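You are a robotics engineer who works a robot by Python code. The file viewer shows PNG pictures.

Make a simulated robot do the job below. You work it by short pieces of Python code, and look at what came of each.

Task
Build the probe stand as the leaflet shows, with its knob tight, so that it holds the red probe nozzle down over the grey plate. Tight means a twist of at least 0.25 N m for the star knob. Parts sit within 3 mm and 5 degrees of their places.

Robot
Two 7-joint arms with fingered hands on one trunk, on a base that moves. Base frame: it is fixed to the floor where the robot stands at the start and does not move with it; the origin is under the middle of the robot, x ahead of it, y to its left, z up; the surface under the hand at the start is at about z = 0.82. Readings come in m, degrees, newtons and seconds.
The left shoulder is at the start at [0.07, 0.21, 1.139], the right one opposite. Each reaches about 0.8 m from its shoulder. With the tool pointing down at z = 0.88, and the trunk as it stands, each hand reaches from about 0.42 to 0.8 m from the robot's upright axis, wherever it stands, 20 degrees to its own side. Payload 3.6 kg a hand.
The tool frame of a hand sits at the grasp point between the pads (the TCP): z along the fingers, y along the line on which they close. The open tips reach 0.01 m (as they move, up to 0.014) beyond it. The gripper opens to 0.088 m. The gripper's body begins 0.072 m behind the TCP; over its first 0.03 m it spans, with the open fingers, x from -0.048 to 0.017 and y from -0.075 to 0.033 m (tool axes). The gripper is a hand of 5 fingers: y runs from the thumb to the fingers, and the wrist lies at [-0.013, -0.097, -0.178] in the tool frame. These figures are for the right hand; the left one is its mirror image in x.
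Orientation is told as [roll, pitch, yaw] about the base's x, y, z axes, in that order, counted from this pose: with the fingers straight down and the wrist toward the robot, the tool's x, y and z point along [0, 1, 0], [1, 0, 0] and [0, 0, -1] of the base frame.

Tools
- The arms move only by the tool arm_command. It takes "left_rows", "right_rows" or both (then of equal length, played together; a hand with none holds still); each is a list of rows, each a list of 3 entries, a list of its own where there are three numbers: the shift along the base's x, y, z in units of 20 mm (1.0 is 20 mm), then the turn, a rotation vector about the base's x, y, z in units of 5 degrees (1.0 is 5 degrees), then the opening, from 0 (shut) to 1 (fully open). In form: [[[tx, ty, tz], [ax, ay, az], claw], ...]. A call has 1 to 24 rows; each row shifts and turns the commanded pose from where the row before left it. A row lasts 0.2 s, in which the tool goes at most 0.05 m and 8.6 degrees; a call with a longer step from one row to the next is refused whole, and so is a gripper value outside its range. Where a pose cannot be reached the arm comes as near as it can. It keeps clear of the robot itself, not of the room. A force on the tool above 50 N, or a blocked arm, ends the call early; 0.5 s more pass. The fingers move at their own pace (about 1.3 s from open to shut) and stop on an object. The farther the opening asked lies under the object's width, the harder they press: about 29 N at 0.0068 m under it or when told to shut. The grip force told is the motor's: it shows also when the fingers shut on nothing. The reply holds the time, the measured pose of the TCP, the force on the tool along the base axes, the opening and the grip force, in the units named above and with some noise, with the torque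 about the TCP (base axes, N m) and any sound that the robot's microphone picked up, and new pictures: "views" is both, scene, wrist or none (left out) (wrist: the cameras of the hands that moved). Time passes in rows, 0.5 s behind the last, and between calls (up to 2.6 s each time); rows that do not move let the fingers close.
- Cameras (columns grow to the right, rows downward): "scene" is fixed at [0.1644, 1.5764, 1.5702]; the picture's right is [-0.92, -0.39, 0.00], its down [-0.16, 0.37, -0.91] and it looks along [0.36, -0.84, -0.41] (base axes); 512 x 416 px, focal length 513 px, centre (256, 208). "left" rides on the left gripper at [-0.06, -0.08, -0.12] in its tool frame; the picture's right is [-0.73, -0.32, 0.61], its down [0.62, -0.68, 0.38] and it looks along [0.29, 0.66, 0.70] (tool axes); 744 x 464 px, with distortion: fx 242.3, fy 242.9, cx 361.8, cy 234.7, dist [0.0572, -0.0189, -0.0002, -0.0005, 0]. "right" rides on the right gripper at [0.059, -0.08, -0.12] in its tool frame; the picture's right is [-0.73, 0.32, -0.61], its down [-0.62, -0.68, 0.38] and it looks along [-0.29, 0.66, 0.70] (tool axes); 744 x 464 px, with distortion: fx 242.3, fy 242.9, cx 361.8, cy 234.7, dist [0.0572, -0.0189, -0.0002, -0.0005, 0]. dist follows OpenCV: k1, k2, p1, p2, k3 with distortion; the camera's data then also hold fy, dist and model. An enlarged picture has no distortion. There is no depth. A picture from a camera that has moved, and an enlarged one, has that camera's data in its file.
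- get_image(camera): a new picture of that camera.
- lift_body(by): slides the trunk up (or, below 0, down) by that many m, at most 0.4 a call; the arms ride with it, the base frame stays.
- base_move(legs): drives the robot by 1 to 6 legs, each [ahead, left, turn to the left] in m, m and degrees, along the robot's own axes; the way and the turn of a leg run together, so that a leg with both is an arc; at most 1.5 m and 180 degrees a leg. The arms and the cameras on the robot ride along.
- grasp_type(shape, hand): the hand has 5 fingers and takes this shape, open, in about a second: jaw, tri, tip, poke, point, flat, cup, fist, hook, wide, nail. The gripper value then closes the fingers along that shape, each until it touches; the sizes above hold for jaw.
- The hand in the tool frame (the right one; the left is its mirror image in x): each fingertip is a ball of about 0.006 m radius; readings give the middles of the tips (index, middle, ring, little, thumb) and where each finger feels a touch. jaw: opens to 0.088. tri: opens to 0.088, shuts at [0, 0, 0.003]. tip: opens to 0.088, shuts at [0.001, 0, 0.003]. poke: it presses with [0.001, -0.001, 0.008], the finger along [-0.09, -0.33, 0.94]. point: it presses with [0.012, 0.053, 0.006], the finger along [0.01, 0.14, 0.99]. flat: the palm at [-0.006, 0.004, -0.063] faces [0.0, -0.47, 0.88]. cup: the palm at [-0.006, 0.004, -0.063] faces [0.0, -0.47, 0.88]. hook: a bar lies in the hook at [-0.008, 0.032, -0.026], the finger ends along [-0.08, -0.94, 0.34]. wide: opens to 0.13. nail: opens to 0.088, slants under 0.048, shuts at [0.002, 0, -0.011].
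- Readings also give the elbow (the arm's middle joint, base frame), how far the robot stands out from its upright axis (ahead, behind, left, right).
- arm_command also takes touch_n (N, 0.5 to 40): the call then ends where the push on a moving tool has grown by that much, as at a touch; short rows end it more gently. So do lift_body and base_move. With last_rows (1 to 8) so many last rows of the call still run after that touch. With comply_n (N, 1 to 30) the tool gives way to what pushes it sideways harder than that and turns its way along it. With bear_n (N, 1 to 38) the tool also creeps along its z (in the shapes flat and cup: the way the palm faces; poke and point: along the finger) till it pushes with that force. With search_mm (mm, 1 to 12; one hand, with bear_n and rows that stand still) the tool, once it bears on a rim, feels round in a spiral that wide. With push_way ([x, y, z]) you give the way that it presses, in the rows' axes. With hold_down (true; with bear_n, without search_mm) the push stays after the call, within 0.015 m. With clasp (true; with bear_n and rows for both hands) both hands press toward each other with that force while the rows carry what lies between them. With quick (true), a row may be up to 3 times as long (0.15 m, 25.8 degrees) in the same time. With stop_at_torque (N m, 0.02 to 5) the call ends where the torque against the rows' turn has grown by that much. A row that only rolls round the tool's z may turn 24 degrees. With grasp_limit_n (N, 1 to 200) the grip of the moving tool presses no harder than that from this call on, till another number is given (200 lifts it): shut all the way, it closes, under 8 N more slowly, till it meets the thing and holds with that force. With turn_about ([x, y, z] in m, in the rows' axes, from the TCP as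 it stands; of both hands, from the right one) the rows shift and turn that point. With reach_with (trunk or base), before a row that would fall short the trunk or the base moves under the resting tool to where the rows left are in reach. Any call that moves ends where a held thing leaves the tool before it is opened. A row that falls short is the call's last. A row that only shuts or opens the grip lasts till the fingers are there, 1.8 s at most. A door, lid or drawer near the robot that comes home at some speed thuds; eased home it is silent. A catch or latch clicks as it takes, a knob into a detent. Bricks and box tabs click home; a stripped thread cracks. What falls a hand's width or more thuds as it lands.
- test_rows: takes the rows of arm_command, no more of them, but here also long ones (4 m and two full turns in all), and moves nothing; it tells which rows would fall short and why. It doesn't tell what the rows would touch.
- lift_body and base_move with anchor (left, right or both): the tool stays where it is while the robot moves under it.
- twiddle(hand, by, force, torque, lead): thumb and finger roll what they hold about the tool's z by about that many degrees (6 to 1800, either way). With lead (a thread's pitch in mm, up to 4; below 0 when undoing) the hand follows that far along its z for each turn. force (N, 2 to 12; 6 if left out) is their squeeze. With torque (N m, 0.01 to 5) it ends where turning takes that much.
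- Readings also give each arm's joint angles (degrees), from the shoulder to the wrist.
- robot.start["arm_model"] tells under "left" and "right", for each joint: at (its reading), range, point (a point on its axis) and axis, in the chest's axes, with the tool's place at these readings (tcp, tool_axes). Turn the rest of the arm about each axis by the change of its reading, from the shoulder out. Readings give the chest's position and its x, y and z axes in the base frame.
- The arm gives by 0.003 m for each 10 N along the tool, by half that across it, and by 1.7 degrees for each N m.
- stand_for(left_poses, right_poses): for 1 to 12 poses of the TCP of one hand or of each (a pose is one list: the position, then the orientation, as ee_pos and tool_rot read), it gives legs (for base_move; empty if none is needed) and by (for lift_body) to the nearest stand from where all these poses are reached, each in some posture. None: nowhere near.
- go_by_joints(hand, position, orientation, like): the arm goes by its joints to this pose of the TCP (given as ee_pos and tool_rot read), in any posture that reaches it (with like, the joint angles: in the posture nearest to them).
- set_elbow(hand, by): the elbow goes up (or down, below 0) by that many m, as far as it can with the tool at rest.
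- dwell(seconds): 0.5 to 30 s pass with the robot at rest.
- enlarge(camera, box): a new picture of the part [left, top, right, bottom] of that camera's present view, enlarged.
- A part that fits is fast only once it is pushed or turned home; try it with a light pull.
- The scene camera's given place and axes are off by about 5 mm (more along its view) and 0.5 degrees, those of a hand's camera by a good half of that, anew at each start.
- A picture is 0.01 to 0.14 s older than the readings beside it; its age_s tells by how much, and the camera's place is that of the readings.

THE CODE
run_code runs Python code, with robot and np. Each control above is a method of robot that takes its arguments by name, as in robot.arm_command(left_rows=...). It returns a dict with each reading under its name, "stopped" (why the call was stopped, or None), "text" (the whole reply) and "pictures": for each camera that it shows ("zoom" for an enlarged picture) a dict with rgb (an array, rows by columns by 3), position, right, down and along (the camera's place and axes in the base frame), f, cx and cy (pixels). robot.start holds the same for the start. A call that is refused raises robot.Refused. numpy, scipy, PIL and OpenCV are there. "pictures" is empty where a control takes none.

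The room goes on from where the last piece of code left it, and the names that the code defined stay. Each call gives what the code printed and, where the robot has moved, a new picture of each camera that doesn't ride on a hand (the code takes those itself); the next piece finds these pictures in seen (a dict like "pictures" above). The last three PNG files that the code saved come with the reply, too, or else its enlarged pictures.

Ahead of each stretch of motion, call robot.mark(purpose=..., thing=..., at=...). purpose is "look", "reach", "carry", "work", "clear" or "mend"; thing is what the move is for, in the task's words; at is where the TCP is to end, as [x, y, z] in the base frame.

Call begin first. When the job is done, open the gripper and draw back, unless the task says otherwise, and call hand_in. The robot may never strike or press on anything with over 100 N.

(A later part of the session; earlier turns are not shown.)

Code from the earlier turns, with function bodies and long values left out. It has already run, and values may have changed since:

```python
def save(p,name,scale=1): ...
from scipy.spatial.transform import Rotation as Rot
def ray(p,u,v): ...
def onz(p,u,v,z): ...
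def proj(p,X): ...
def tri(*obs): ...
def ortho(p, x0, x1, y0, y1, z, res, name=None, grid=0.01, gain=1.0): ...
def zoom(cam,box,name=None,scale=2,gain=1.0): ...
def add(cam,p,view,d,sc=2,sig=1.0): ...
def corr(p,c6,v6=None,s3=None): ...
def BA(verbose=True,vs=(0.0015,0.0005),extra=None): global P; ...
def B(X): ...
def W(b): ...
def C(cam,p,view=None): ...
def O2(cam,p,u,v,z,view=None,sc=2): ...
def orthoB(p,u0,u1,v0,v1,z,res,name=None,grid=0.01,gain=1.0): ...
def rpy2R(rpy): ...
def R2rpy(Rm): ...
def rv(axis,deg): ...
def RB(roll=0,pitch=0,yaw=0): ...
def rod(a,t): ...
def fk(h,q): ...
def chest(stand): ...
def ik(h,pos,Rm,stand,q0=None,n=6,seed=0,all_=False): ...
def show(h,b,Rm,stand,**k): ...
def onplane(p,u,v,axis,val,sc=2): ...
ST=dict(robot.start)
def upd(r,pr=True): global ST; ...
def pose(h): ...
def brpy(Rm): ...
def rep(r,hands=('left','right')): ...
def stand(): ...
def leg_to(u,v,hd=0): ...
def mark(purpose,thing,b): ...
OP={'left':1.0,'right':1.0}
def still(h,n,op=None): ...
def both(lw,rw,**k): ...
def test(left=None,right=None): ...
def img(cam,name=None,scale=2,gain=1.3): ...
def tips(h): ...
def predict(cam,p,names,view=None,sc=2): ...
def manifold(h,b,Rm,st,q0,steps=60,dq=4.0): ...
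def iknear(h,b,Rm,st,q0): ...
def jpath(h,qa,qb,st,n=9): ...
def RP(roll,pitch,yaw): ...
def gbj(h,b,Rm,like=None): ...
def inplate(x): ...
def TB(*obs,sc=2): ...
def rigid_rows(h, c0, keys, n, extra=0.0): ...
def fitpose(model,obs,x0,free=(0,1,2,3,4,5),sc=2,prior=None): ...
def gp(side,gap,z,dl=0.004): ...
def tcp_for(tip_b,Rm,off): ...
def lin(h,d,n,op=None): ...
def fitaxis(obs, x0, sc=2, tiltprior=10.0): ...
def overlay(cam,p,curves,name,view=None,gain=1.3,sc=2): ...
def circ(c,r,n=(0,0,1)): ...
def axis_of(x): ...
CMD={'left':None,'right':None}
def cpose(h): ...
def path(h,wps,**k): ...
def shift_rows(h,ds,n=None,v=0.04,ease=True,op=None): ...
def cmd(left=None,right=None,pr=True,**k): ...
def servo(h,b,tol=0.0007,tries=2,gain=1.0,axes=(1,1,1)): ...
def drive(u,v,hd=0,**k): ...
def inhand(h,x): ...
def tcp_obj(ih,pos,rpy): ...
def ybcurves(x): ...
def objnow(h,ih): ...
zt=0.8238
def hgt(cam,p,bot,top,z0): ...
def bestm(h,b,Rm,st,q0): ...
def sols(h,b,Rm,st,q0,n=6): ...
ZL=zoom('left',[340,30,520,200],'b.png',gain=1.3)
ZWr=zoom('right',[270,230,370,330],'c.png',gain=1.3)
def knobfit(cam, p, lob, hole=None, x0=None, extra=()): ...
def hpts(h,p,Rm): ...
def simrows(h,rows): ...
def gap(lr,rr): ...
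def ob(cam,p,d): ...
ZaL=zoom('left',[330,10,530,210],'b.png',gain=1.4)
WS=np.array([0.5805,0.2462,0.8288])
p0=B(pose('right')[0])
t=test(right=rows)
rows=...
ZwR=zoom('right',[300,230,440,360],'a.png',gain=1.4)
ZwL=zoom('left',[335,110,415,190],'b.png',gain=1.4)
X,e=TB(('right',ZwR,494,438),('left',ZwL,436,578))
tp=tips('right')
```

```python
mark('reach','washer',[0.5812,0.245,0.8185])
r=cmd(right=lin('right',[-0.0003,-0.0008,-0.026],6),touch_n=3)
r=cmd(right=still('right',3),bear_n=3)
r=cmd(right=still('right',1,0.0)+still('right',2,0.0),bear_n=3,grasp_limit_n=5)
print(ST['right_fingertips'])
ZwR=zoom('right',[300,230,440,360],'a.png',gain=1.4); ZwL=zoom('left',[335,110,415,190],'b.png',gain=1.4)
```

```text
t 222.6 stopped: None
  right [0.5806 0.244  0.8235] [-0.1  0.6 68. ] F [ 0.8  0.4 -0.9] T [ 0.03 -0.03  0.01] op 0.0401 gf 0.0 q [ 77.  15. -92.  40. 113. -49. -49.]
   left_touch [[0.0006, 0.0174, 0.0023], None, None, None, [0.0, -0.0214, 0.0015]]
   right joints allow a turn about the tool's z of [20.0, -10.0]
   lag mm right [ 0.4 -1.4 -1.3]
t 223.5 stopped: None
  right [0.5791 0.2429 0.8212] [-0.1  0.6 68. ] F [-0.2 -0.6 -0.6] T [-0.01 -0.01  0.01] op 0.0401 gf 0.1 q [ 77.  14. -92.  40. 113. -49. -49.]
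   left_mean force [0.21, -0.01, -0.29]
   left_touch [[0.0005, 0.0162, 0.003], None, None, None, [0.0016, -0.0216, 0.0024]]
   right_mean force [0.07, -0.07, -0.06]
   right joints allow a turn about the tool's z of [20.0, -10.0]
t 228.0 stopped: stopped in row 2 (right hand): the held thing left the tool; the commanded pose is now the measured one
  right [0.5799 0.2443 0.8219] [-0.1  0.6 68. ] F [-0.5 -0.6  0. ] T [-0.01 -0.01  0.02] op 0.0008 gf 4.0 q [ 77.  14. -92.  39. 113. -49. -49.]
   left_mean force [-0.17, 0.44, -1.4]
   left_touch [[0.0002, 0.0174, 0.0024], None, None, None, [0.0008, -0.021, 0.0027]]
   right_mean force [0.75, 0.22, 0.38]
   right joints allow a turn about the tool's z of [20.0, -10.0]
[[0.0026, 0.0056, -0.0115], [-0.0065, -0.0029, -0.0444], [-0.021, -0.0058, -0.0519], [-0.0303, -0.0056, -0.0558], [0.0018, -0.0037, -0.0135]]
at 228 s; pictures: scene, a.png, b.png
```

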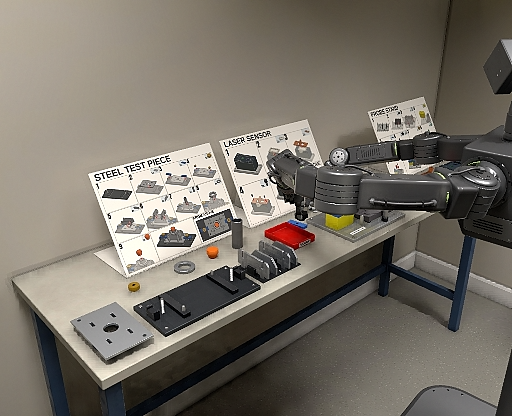

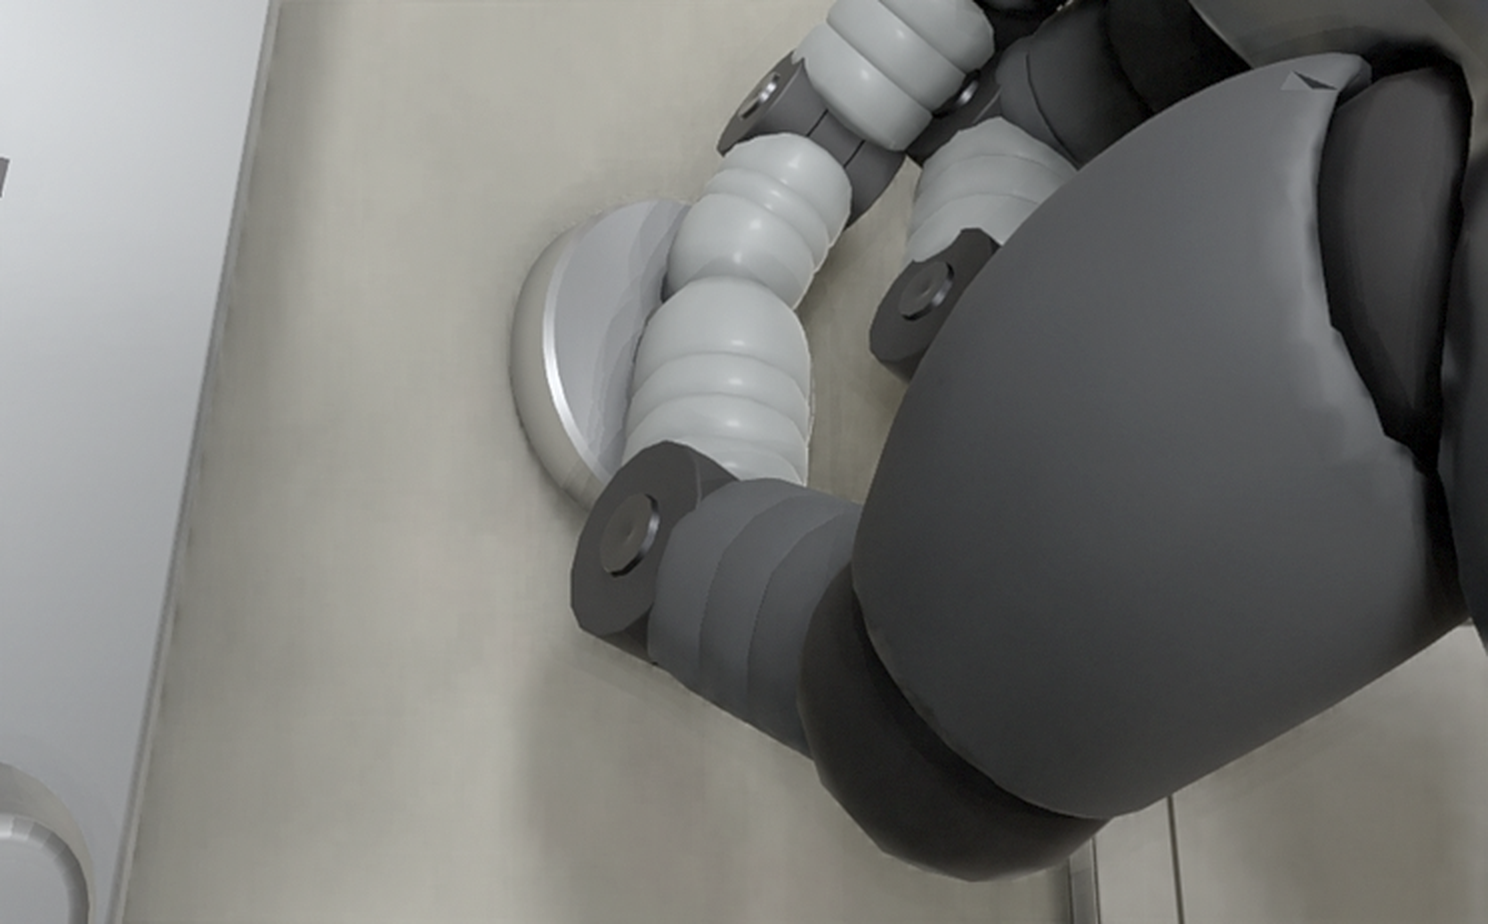

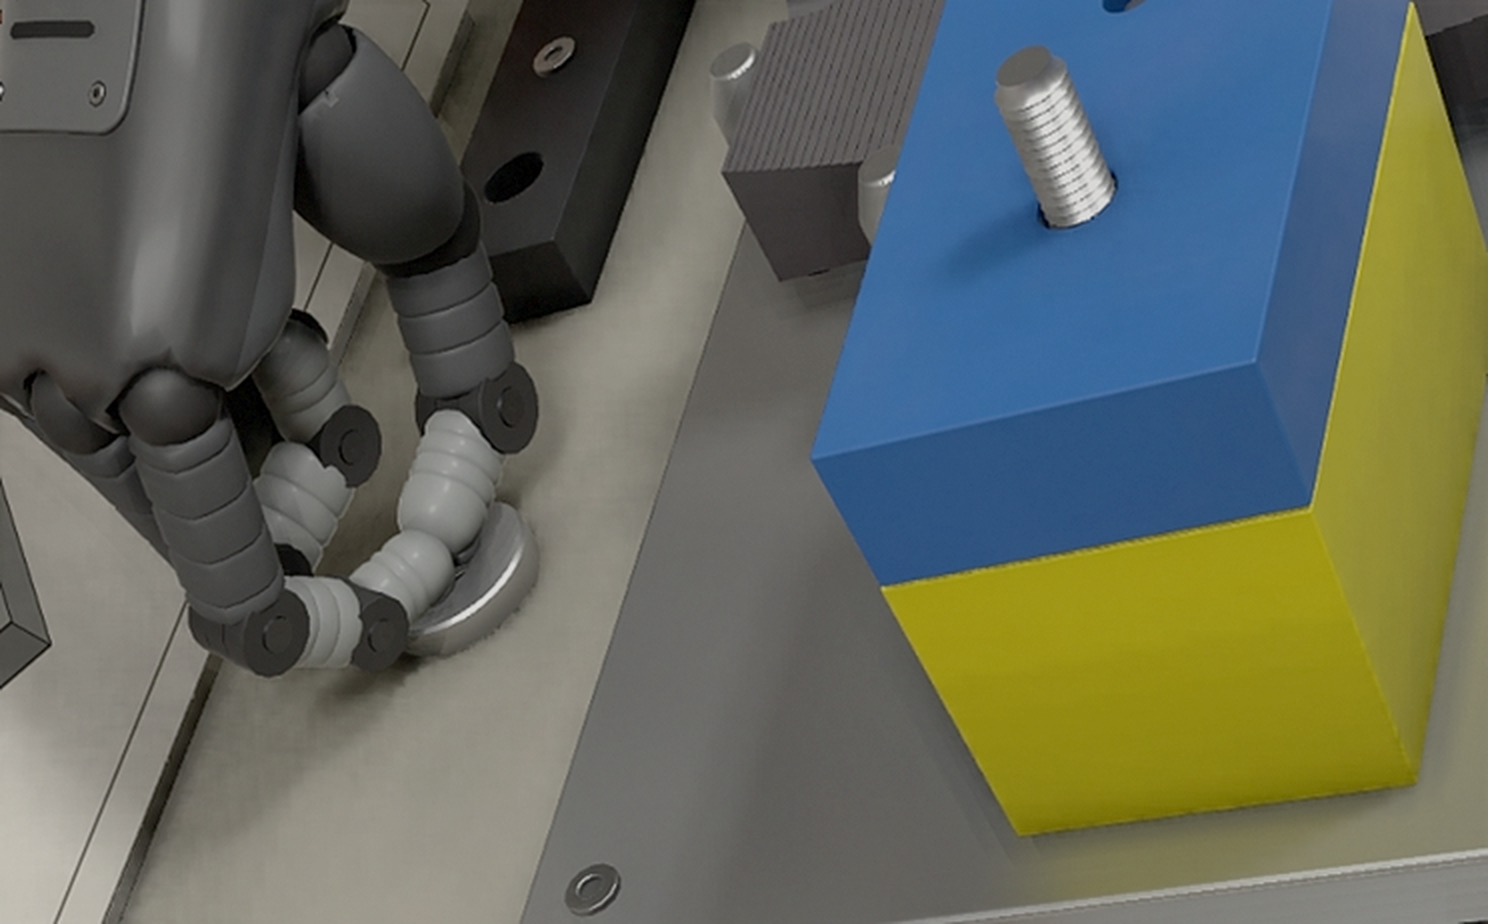

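```python
mark('mend','washer',[0.580,0.243,0.817])
CMD['right']=None
r=cmd(right=[[[0,0,0.15],[0,0,0],0.2]]+still('right',1,0.46))
print(ST['right_fingertips'])
ZwR=zoom('right',[300,230,440,360],'a.png',gain=1.4); ZwL=zoom('left',[335,110,415,190],'b.png',gain=1.4)
```

```text
t 229.2 stopped: None
  right [0.5794 0.242  0.8237] [-0.1  0.6 68. ] F [-0.4  0.2 -0.2] T [ 0.01  0.02 -0.01] op 0.0407 gf 0.1 q [ 77.  15. -92.  40. 113. -49. -49.]
   left_touch [[-0.0002, 0.0176, 0.0037], None, None, None, [0.0007, -0.0213, 0.002]]
   right joints allow a turn about the tool's z of [20.0, -10.0]
   lag mm right [-0.5 -2.3 -1.2]
[[0.0008, 0.026, -0.0115], [-0.0073, -0.0032, -0.0392], [-0.0205, -0.0052, -0.0458], [-0.0308, -0.0072, -0.0525], [0.0004, -0.0269, -0.0115]]
at 229 s; pictures: scene, a.png, b.png
```

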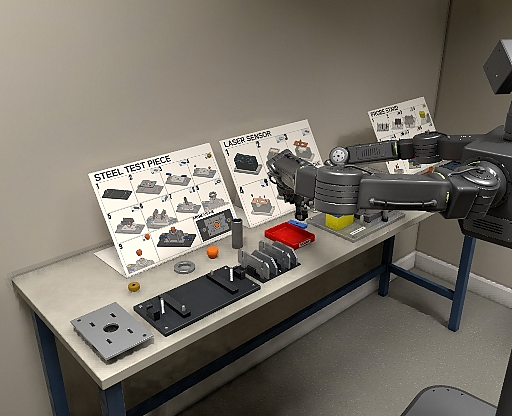

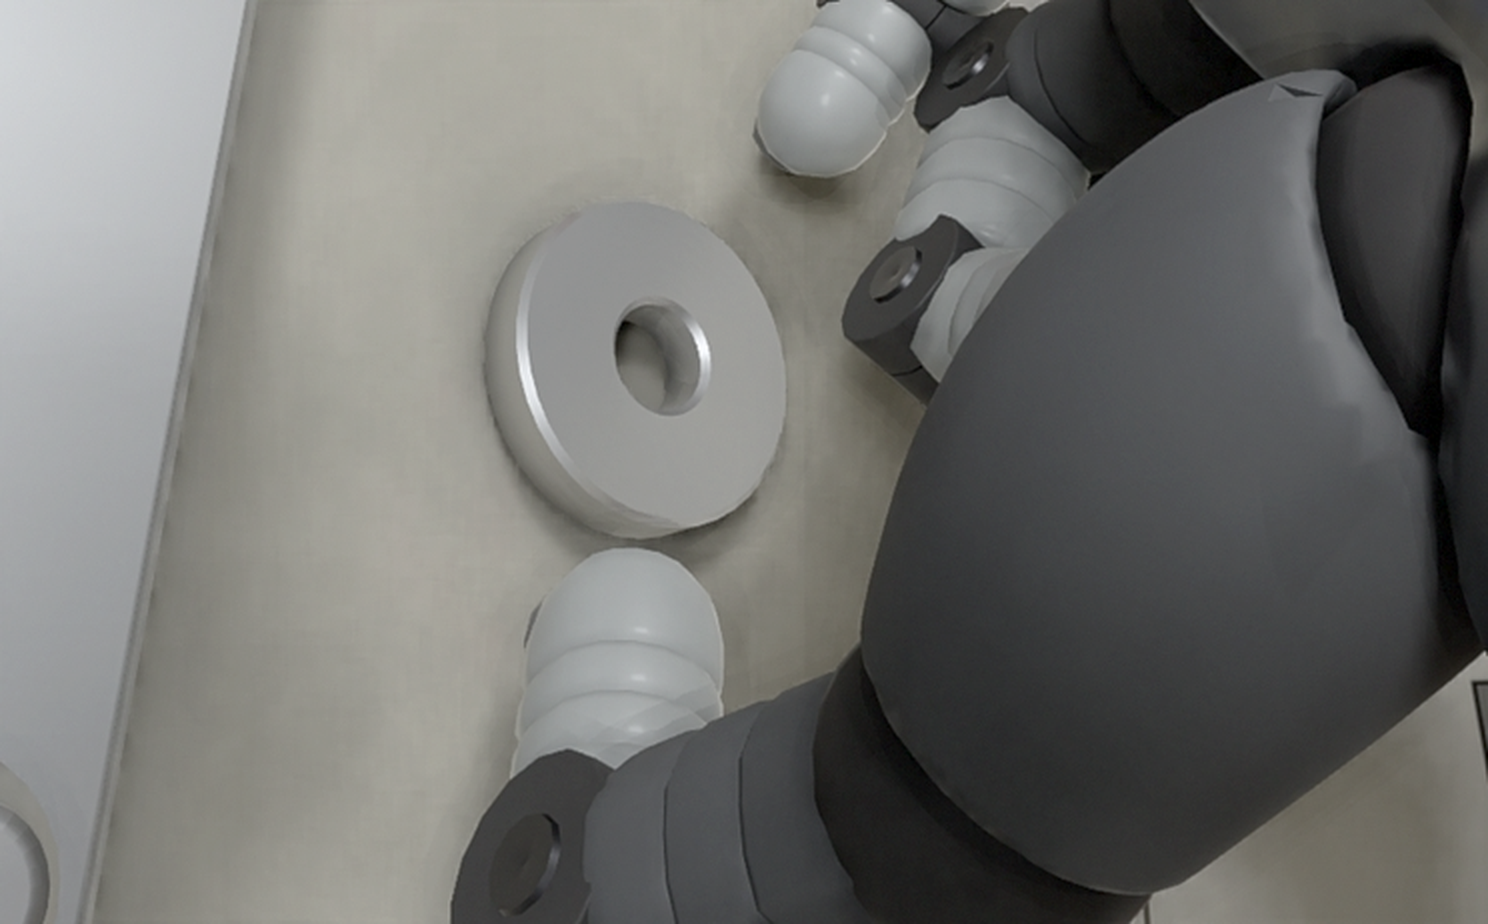

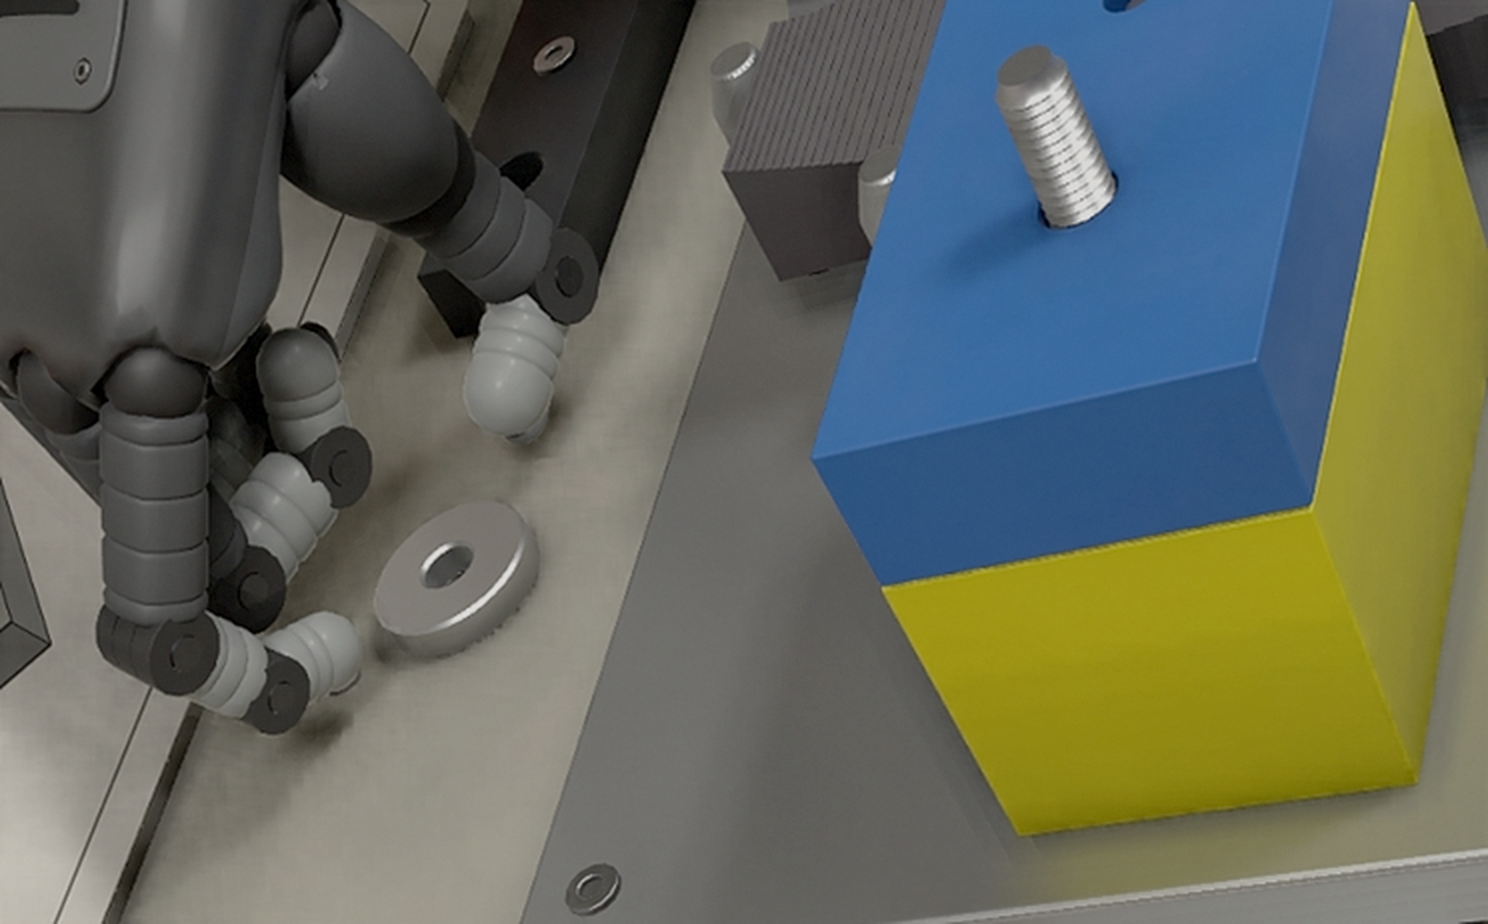

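```python
c0=O2('right',ZwR,663,356,0.8283); tp=tips('right'); mid=tp[[0,4]].mean(0); print(np.round(c0,4),np.round(mid,4),TB(('right',ZwR,663,356),('left',ZwL,447,565)))
d=c0-mid
r=cmd(right=lin('right',[d[0]+0.0008,d[1]+0.001,-0.003],1)+lin('right',[0,0,-0.012],6),touch_n=3)
tp=tips('right'); print(np.round(tp[[0,4]],4),np.round(tp[[0,4]].mean(0),4))
ZwR=zoom('right',[300,230,440,360],'a.png',gain=1.4); ZwL=zoom('left',[335,110,415,190],'b.png',gain=1.4)
```

```text
[0.5798 0.2435 0.8283] [0.5787 0.242  0.8352] (array([0.5811, 0.244 , 0.8279]), [0.8, 0.8])
t 231.0 stopped: stopped in row 6 (right hand): the force on the tool changed by as much as was asked; the commanded pose now lies on the row's line, as far along as the tool got
  right [0.5825 0.2449 0.8156] [-0.1  0.5 68. ] F [ 0.7 -0.3  1.6] T [0.05 0.02 0.  ] op 0.041 gf 0.1 q [ 76.  13. -91.  36. 113. -50. -51.]
   left_touch [[-0.0004, 0.0165, 0.0025], None, None, None, [0.0012, -0.0211, 0.0026]]
   right_touch [[0.0043, 0.0237, -0.0038], None, None, None, None]
   right joints allow a turn about the tool's z of [20.0, 0.0]
[[0.5915 0.2694 0.8269]
 [0.5721 0.2202 0.8273]] [0.5818 0.2448 0.8271]
at 231 s; pictures: scene, a.png, b.png
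```

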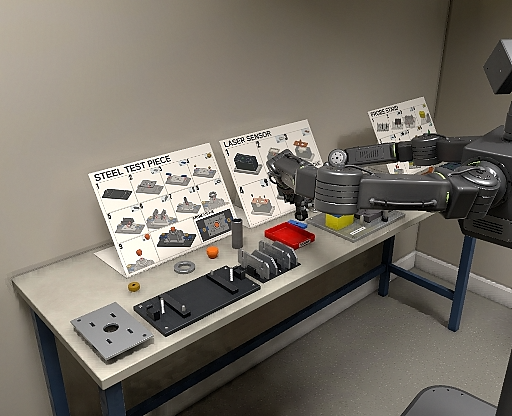

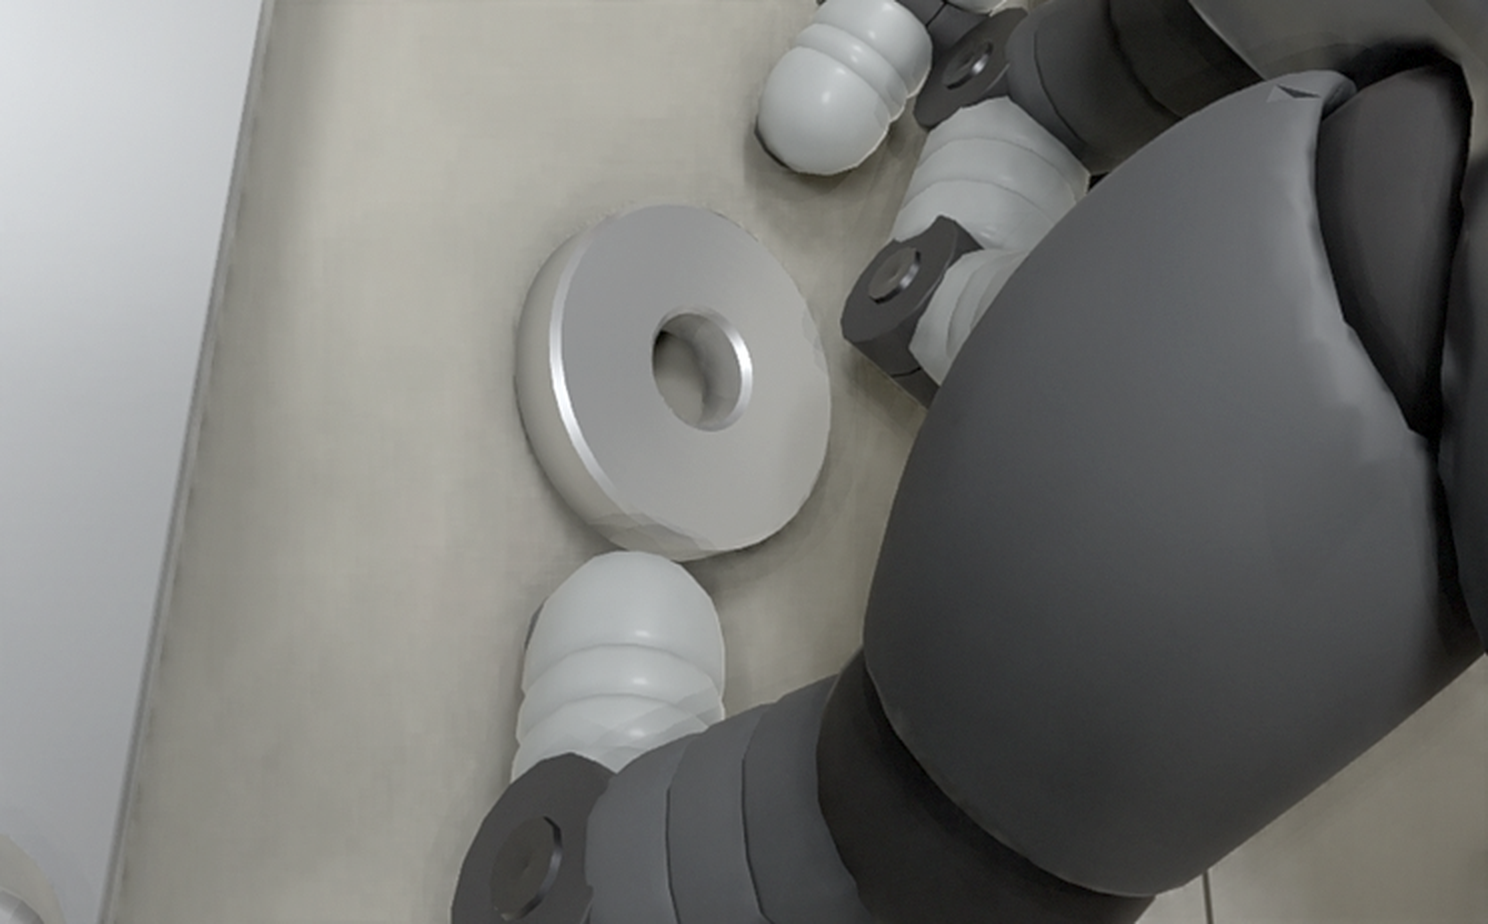

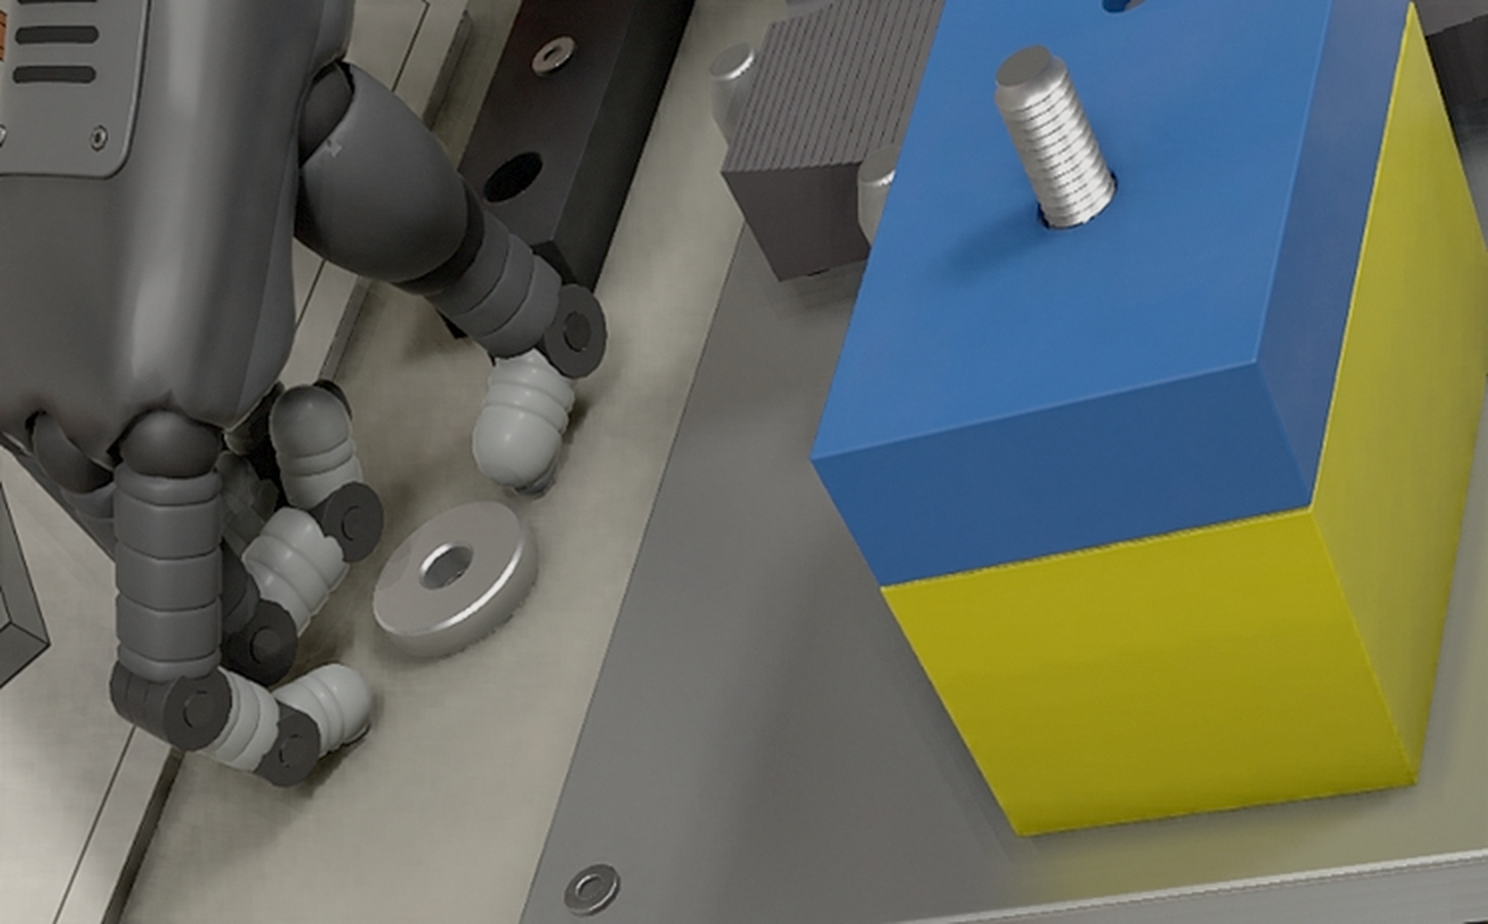

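```python
r=cmd(right=still('right',1,0.0)+still('right',2,0.0),bear_n=3,grasp_limit_n=5)
print(ST['right_fingertips'])
ZwR=zoom('right',[300,230,440,360],'a.png',gain=1.4); ZwL=zoom('left',[335,110,415,190],'b.png',gain=1.4)
```

```text
t 233.2 stopped: None
  right [0.582  0.245  0.8157] [-0.1  0.6 68. ] F [ 0.4 -1.   1.7] T [-0.   -0.02  0.04] op 0.022 gf 4.6 q [ 76.  13. -91.  37. 113. -50. -51.]
   left_mean force [0.01, 0.01, -0.6]
   left_touch [[-0.001, 0.0173, 0.0033], None, None, None, [0.0011, -0.0204, 0.0019]]
   right_mean force [-0.07, -0.93, 2.75]
   right_touch [[0.0021, 0.0131, -0.009], None, None, None, [0.0011, -0.015, -0.0073]]
   right joints allow a turn about the tool's z of [20.0, 0.0]
[[0.0018, 0.016, -0.0108], [-0.0073, -0.0034, -0.0473], [-0.0208, -0.0058, -0.052], [-0.0315, -0.0054, -0.0581], [0.0014, -0.0194, -0.0113]]
at 233 s; pictures: scene, a.png, b.png
```

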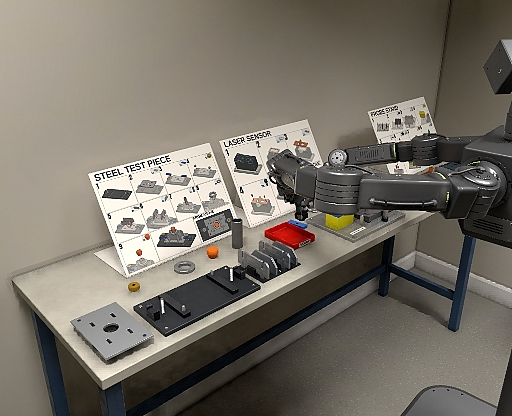

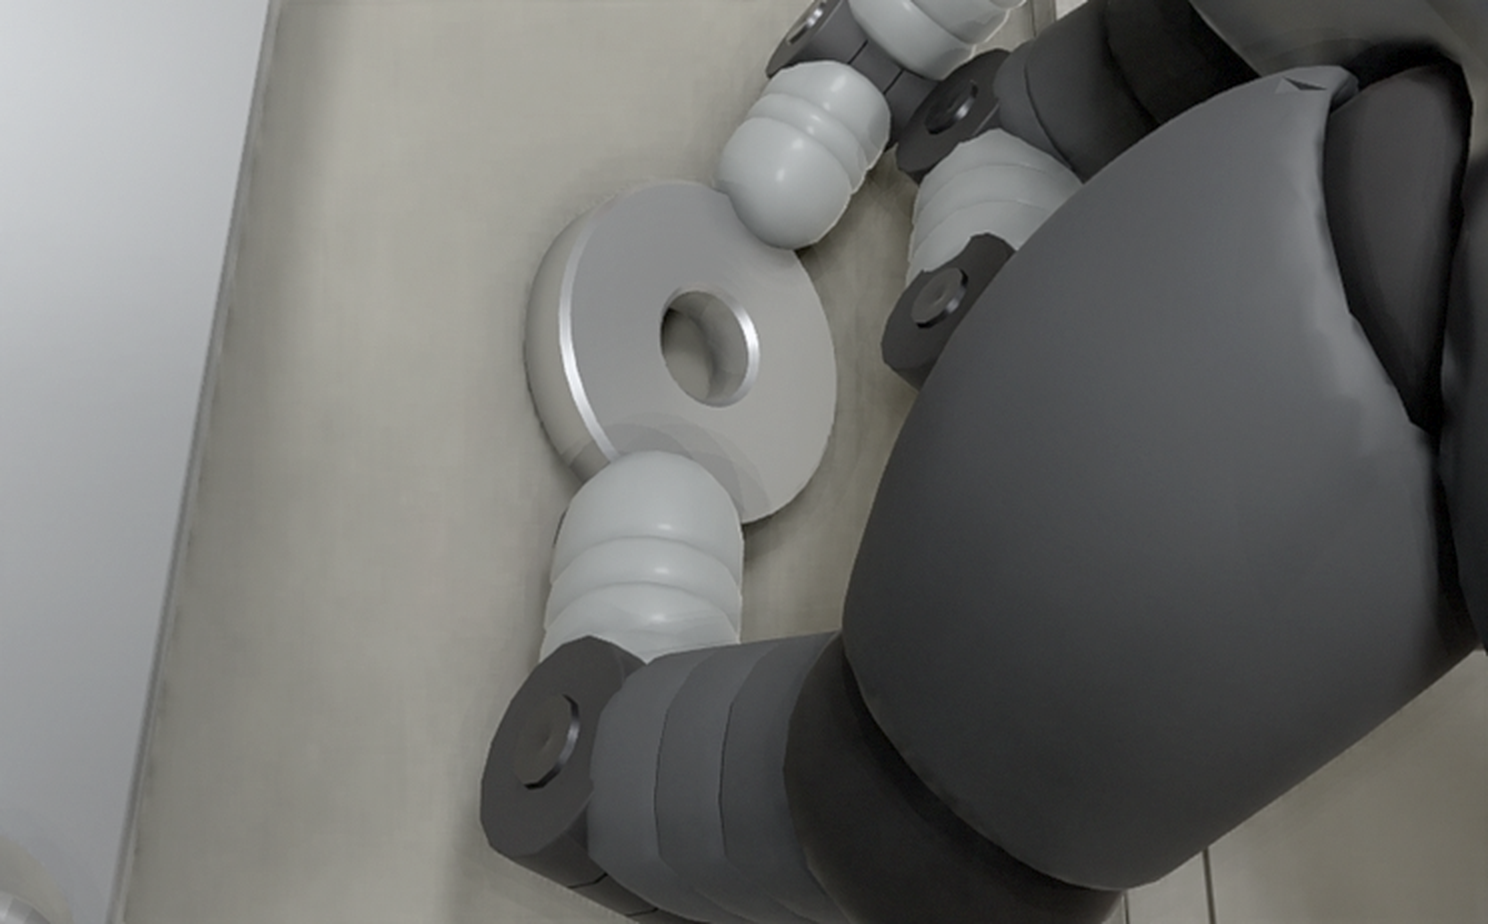

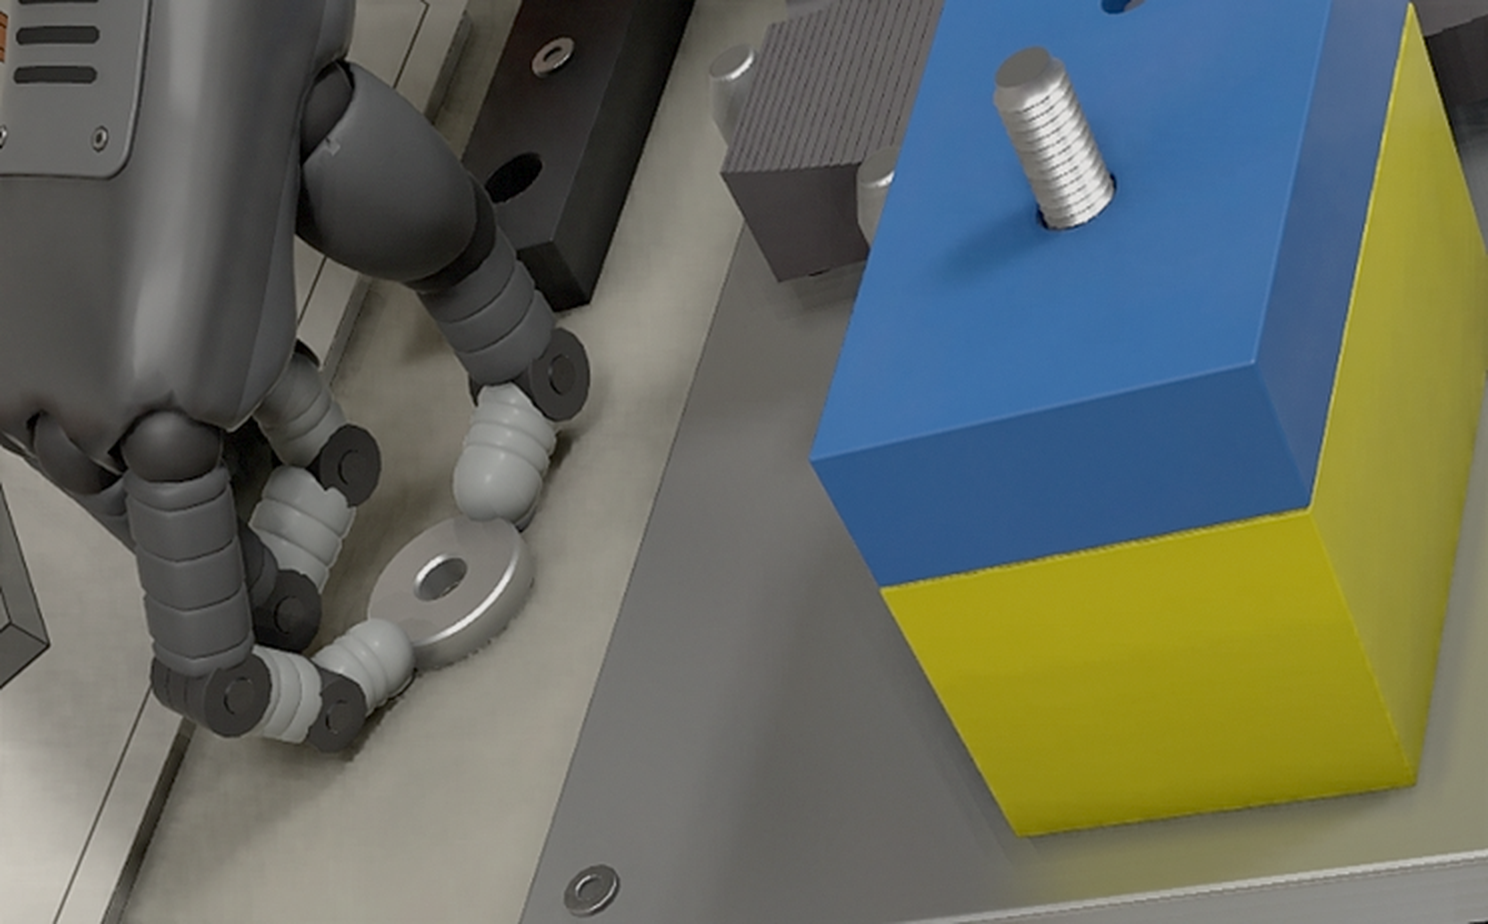

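```python
mark('carry','washer',[0.438,0.291,0.895])
r=cmd(right=lin('right',[0,0,0.016],3))
ZwR=zoom('right',[300,230,440,360],'a.png',gain=1.4); ZwL=zoom('left',[335,110,415,190],'b.png',gain=1.4)
```

```text
t 234.2 stopped: None
  right [0.582  0.2462 0.8316] [-0.1  0.6 68. ] F [ 0.4 -0.4  0.1] T [0.   0.   0.03] op 0.0212 gf 4.5 q [ 78.  14. -91.  39. 112. -50. -48.]
   left_touch [[-0.0003, 0.0171, 0.0025], None, None, None, [0.0001, -0.0207, 0.002]]
   right_touch [[0.001, 0.0122, -0.0058], None, None, None, [-0.0002, -0.0152, -0.005]]
   right joints allow a turn about the tool's z of [20.0, -10.0]
   lag mm right [ 0.   1.2 -0.1]
at 234 s; pictures: scene, a.png, b.png
```

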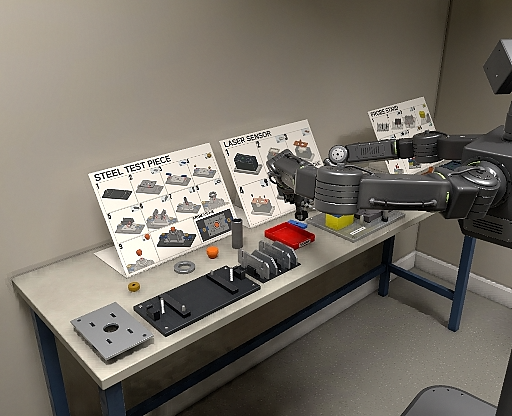

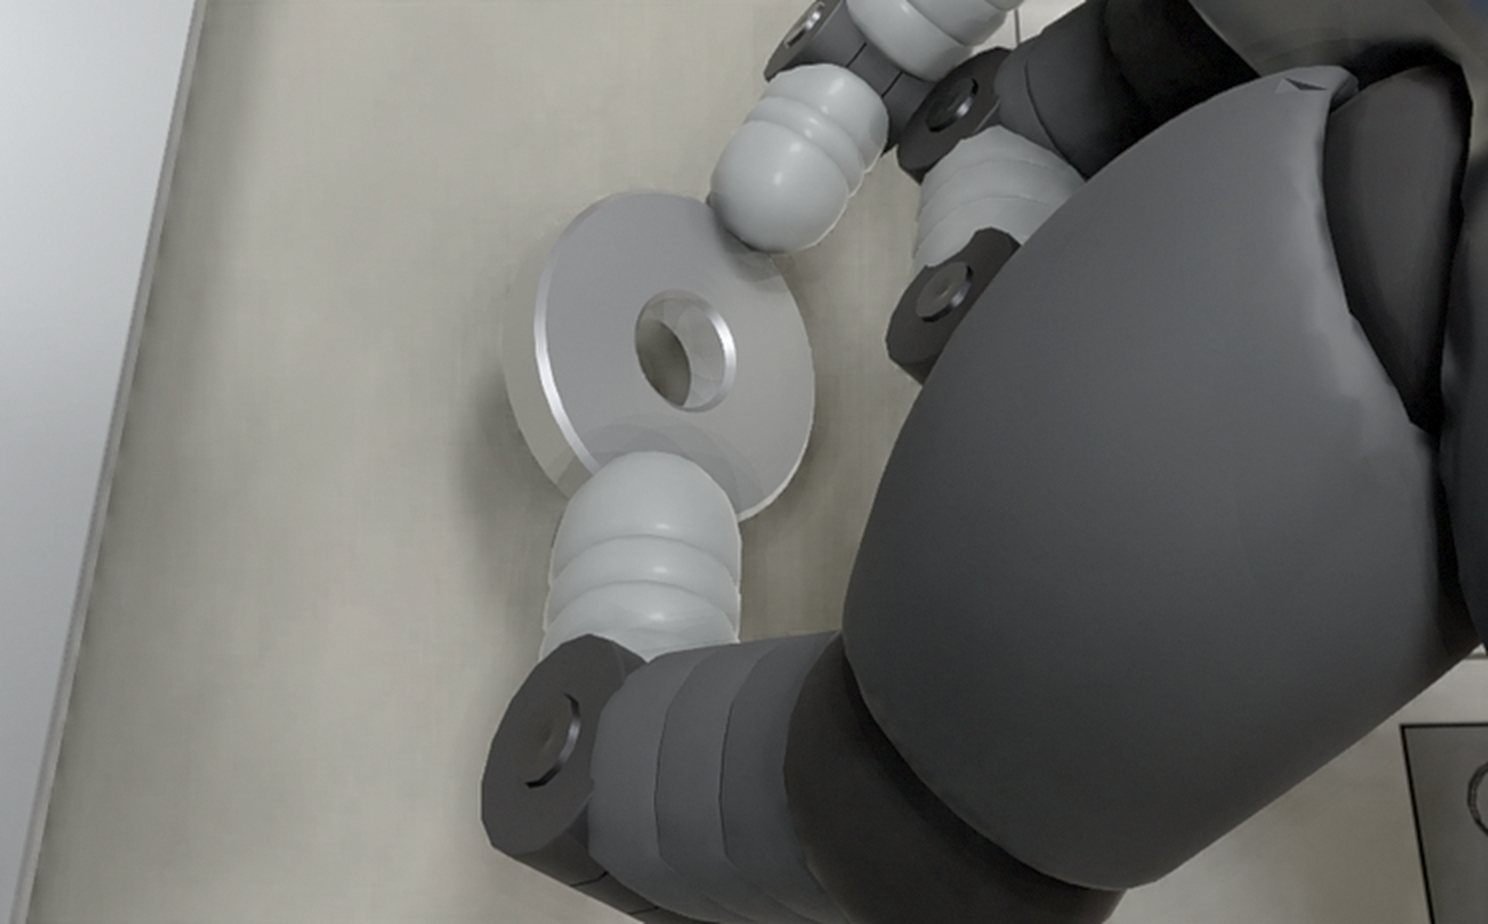

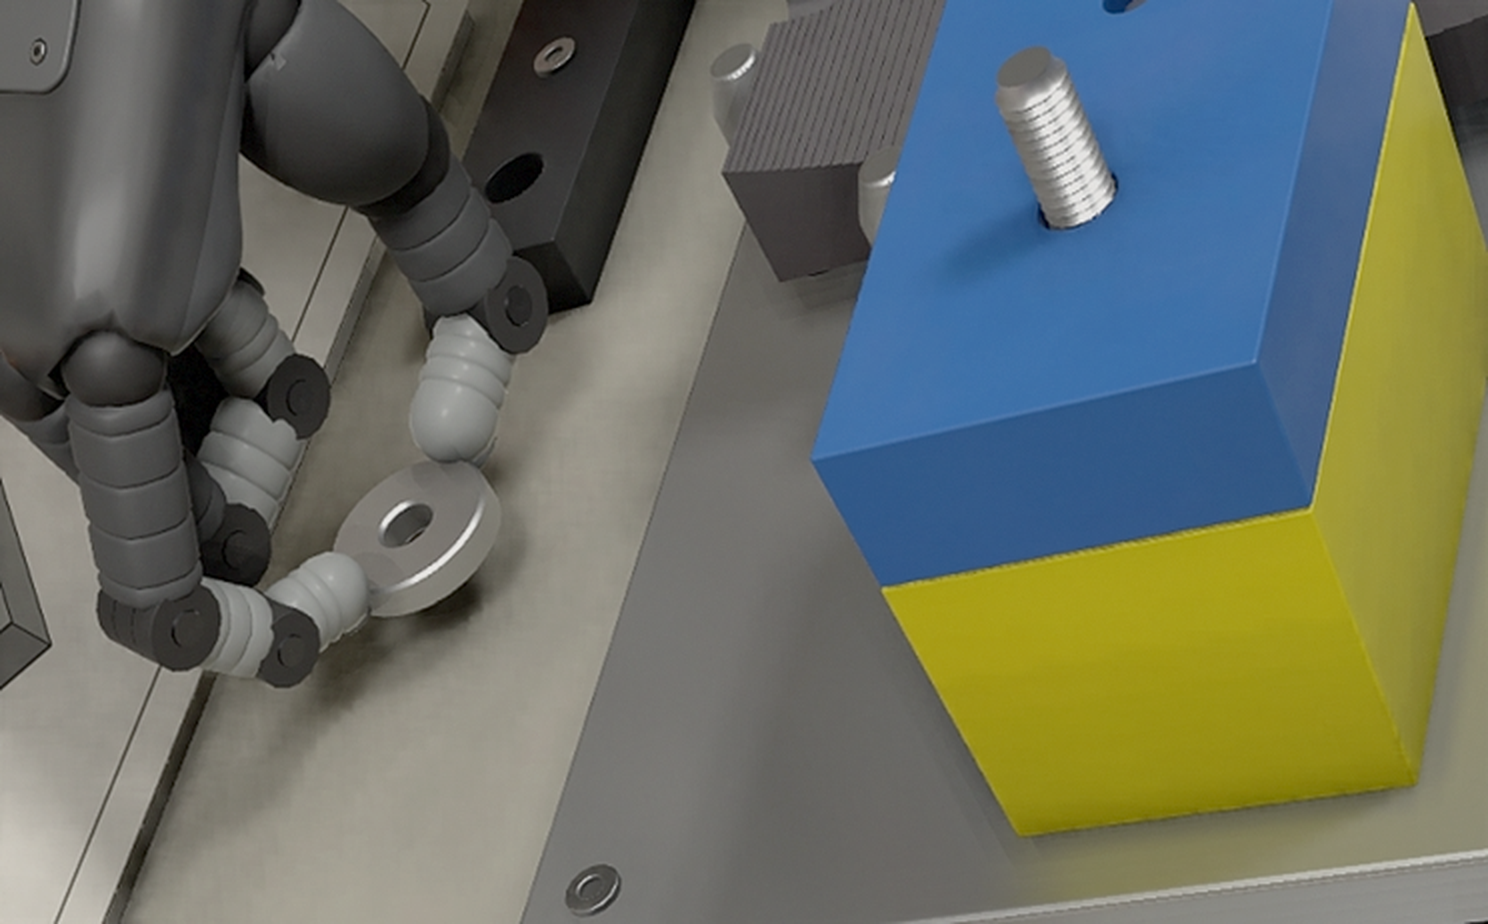

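```python
obs=[(('right',None),ZwR,'rim',0,0.0136,[(815,385),(800,300),(790,475),(745,520),(680,194),(630,192),(570,222),(541,300),(550,390),(590,465)]),
(('right',None),ZwR,'ctr',0,0,[(686,350)]),
(('left',None),ZwL,'rim',0,0.0136,[(340,535),(365,492),(405,467),(480,480),(487,515),(460,555),(415,582),(385,587)]),
(('left',None),ZwL,'ctr',0,0,[(406,525)])]
x,e=fitaxis(obs,[0.581,0.246,0.84,0,0],tiltprior=50); print(np.round(x,4),e)
x1,e=fitaxis(obs[:2],[0.581,0.246,0.84,0,0],tiltprior=50); print(np.round(x1,4),e)
ih=inhand('right',np.r_[x1,0]); print(np.round(ih[0],4),np.round(ih[1][:,2],3))
Z2=zoom('right',[300,230,440,360]); print(np.abs(Z2['rgb'].astype(float)-ZwR['rgb']).mean())
overlay('right',Z2,[(circ(x1[:3],0.0136,Rot.from_euler('xy',x1[3:5],degrees=True).apply([0,0,1])),(255,0,0))],'a.png')
```

```text
[ 0.5798  0.2453  0.8388  1.1082 -6.8754] 1.0
[ 0.5764  0.2433  0.8416 -0.1136 -0.8828] 0.15
[ 0.0042 -0.0049 -0.01  ] [ 0.013 -0.014 -1.   ]
3.175743611227482
at 234 s; pictures: a.png
```

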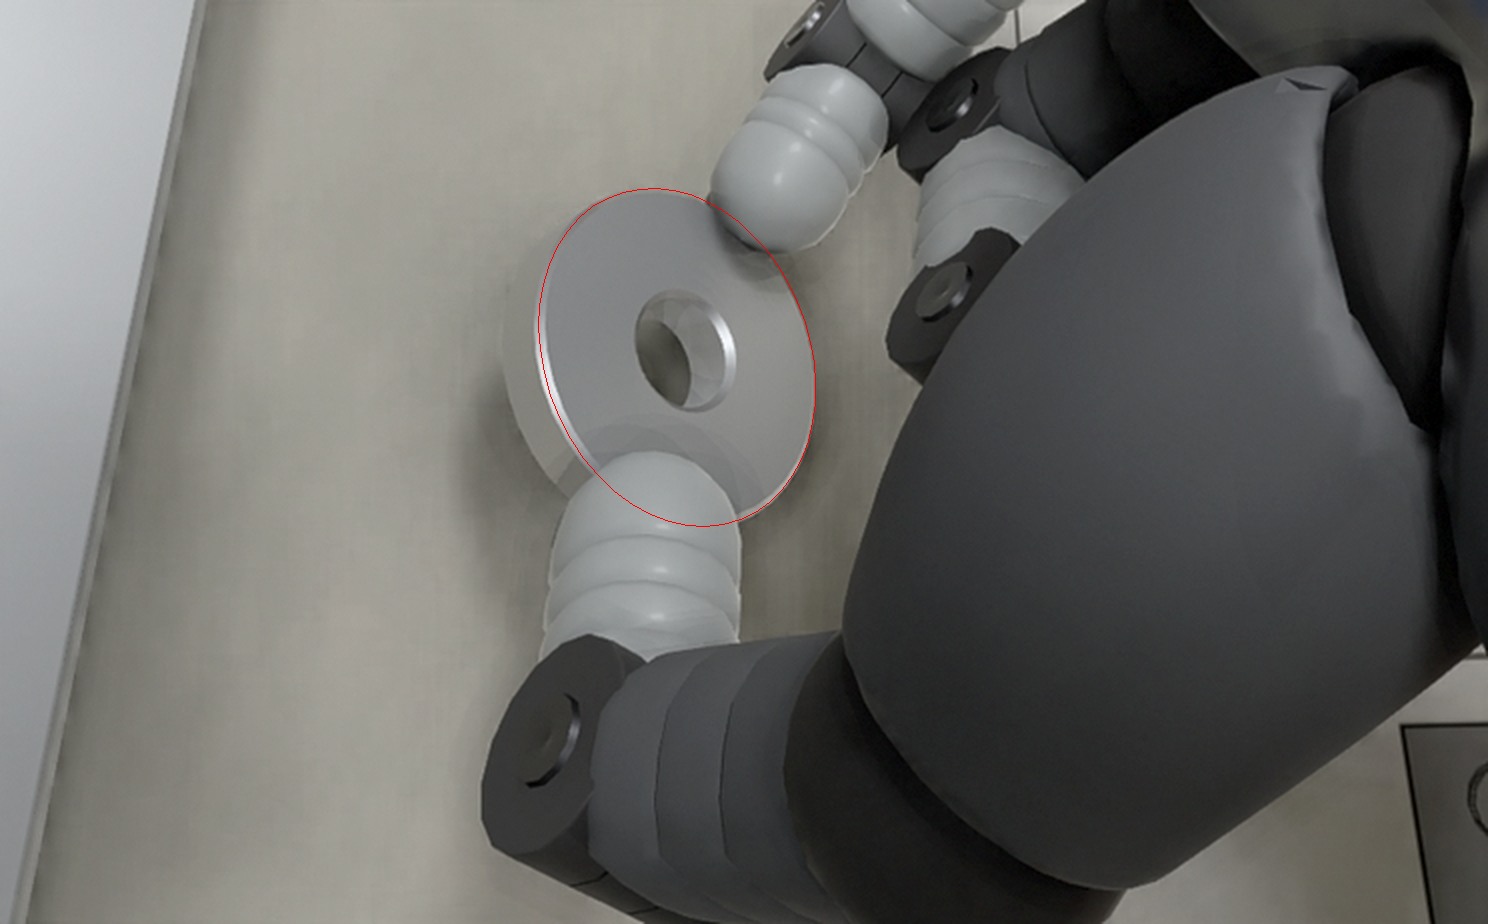

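```python
p0=B(cpose('right')[0])
rows=path('right',[(p0+[-0.008,0.003,0.05],None,None),([0.52,0.268,0.925],RB(0,0,64),None),([0.4395,0.2915,0.9235],RB(0,0,60),None)],v=0.024)
print(len(rows)); r=cmd(right=rows)
ZwR=zoom('right',[290,230,430,360],'a.png',gain=1.4); ZwL=zoom('left',[355,70,425,140],'b.png',gain=1.4)
```

```text
11
t 236.9 stopped: None
  right [0.4361 0.2937 0.9231] [ 0.2 -0.2 60. ] F [-0.8 -0.  -0.6] T [0.01 0.02 0.  ] op 0.0211 gf 5.1 q [  98.   31. -108.   99.   83.  -40.   20.]
   left_touch [[-0.0004, 0.0164, 0.0026], None, None, None, [-0.0004, -0.021, 0.002]]
   right_touch [[-0.0002, 0.0122, -0.0059], None, None, None, [0.0001, -0.0157, -0.0047]]
   right joints allow a turn about the tool's z of [130.0, -80.0]
   lag mm right [-3.4  2.2 -0.4]
at 237 s; pictures: scene, a.png, b.png
```

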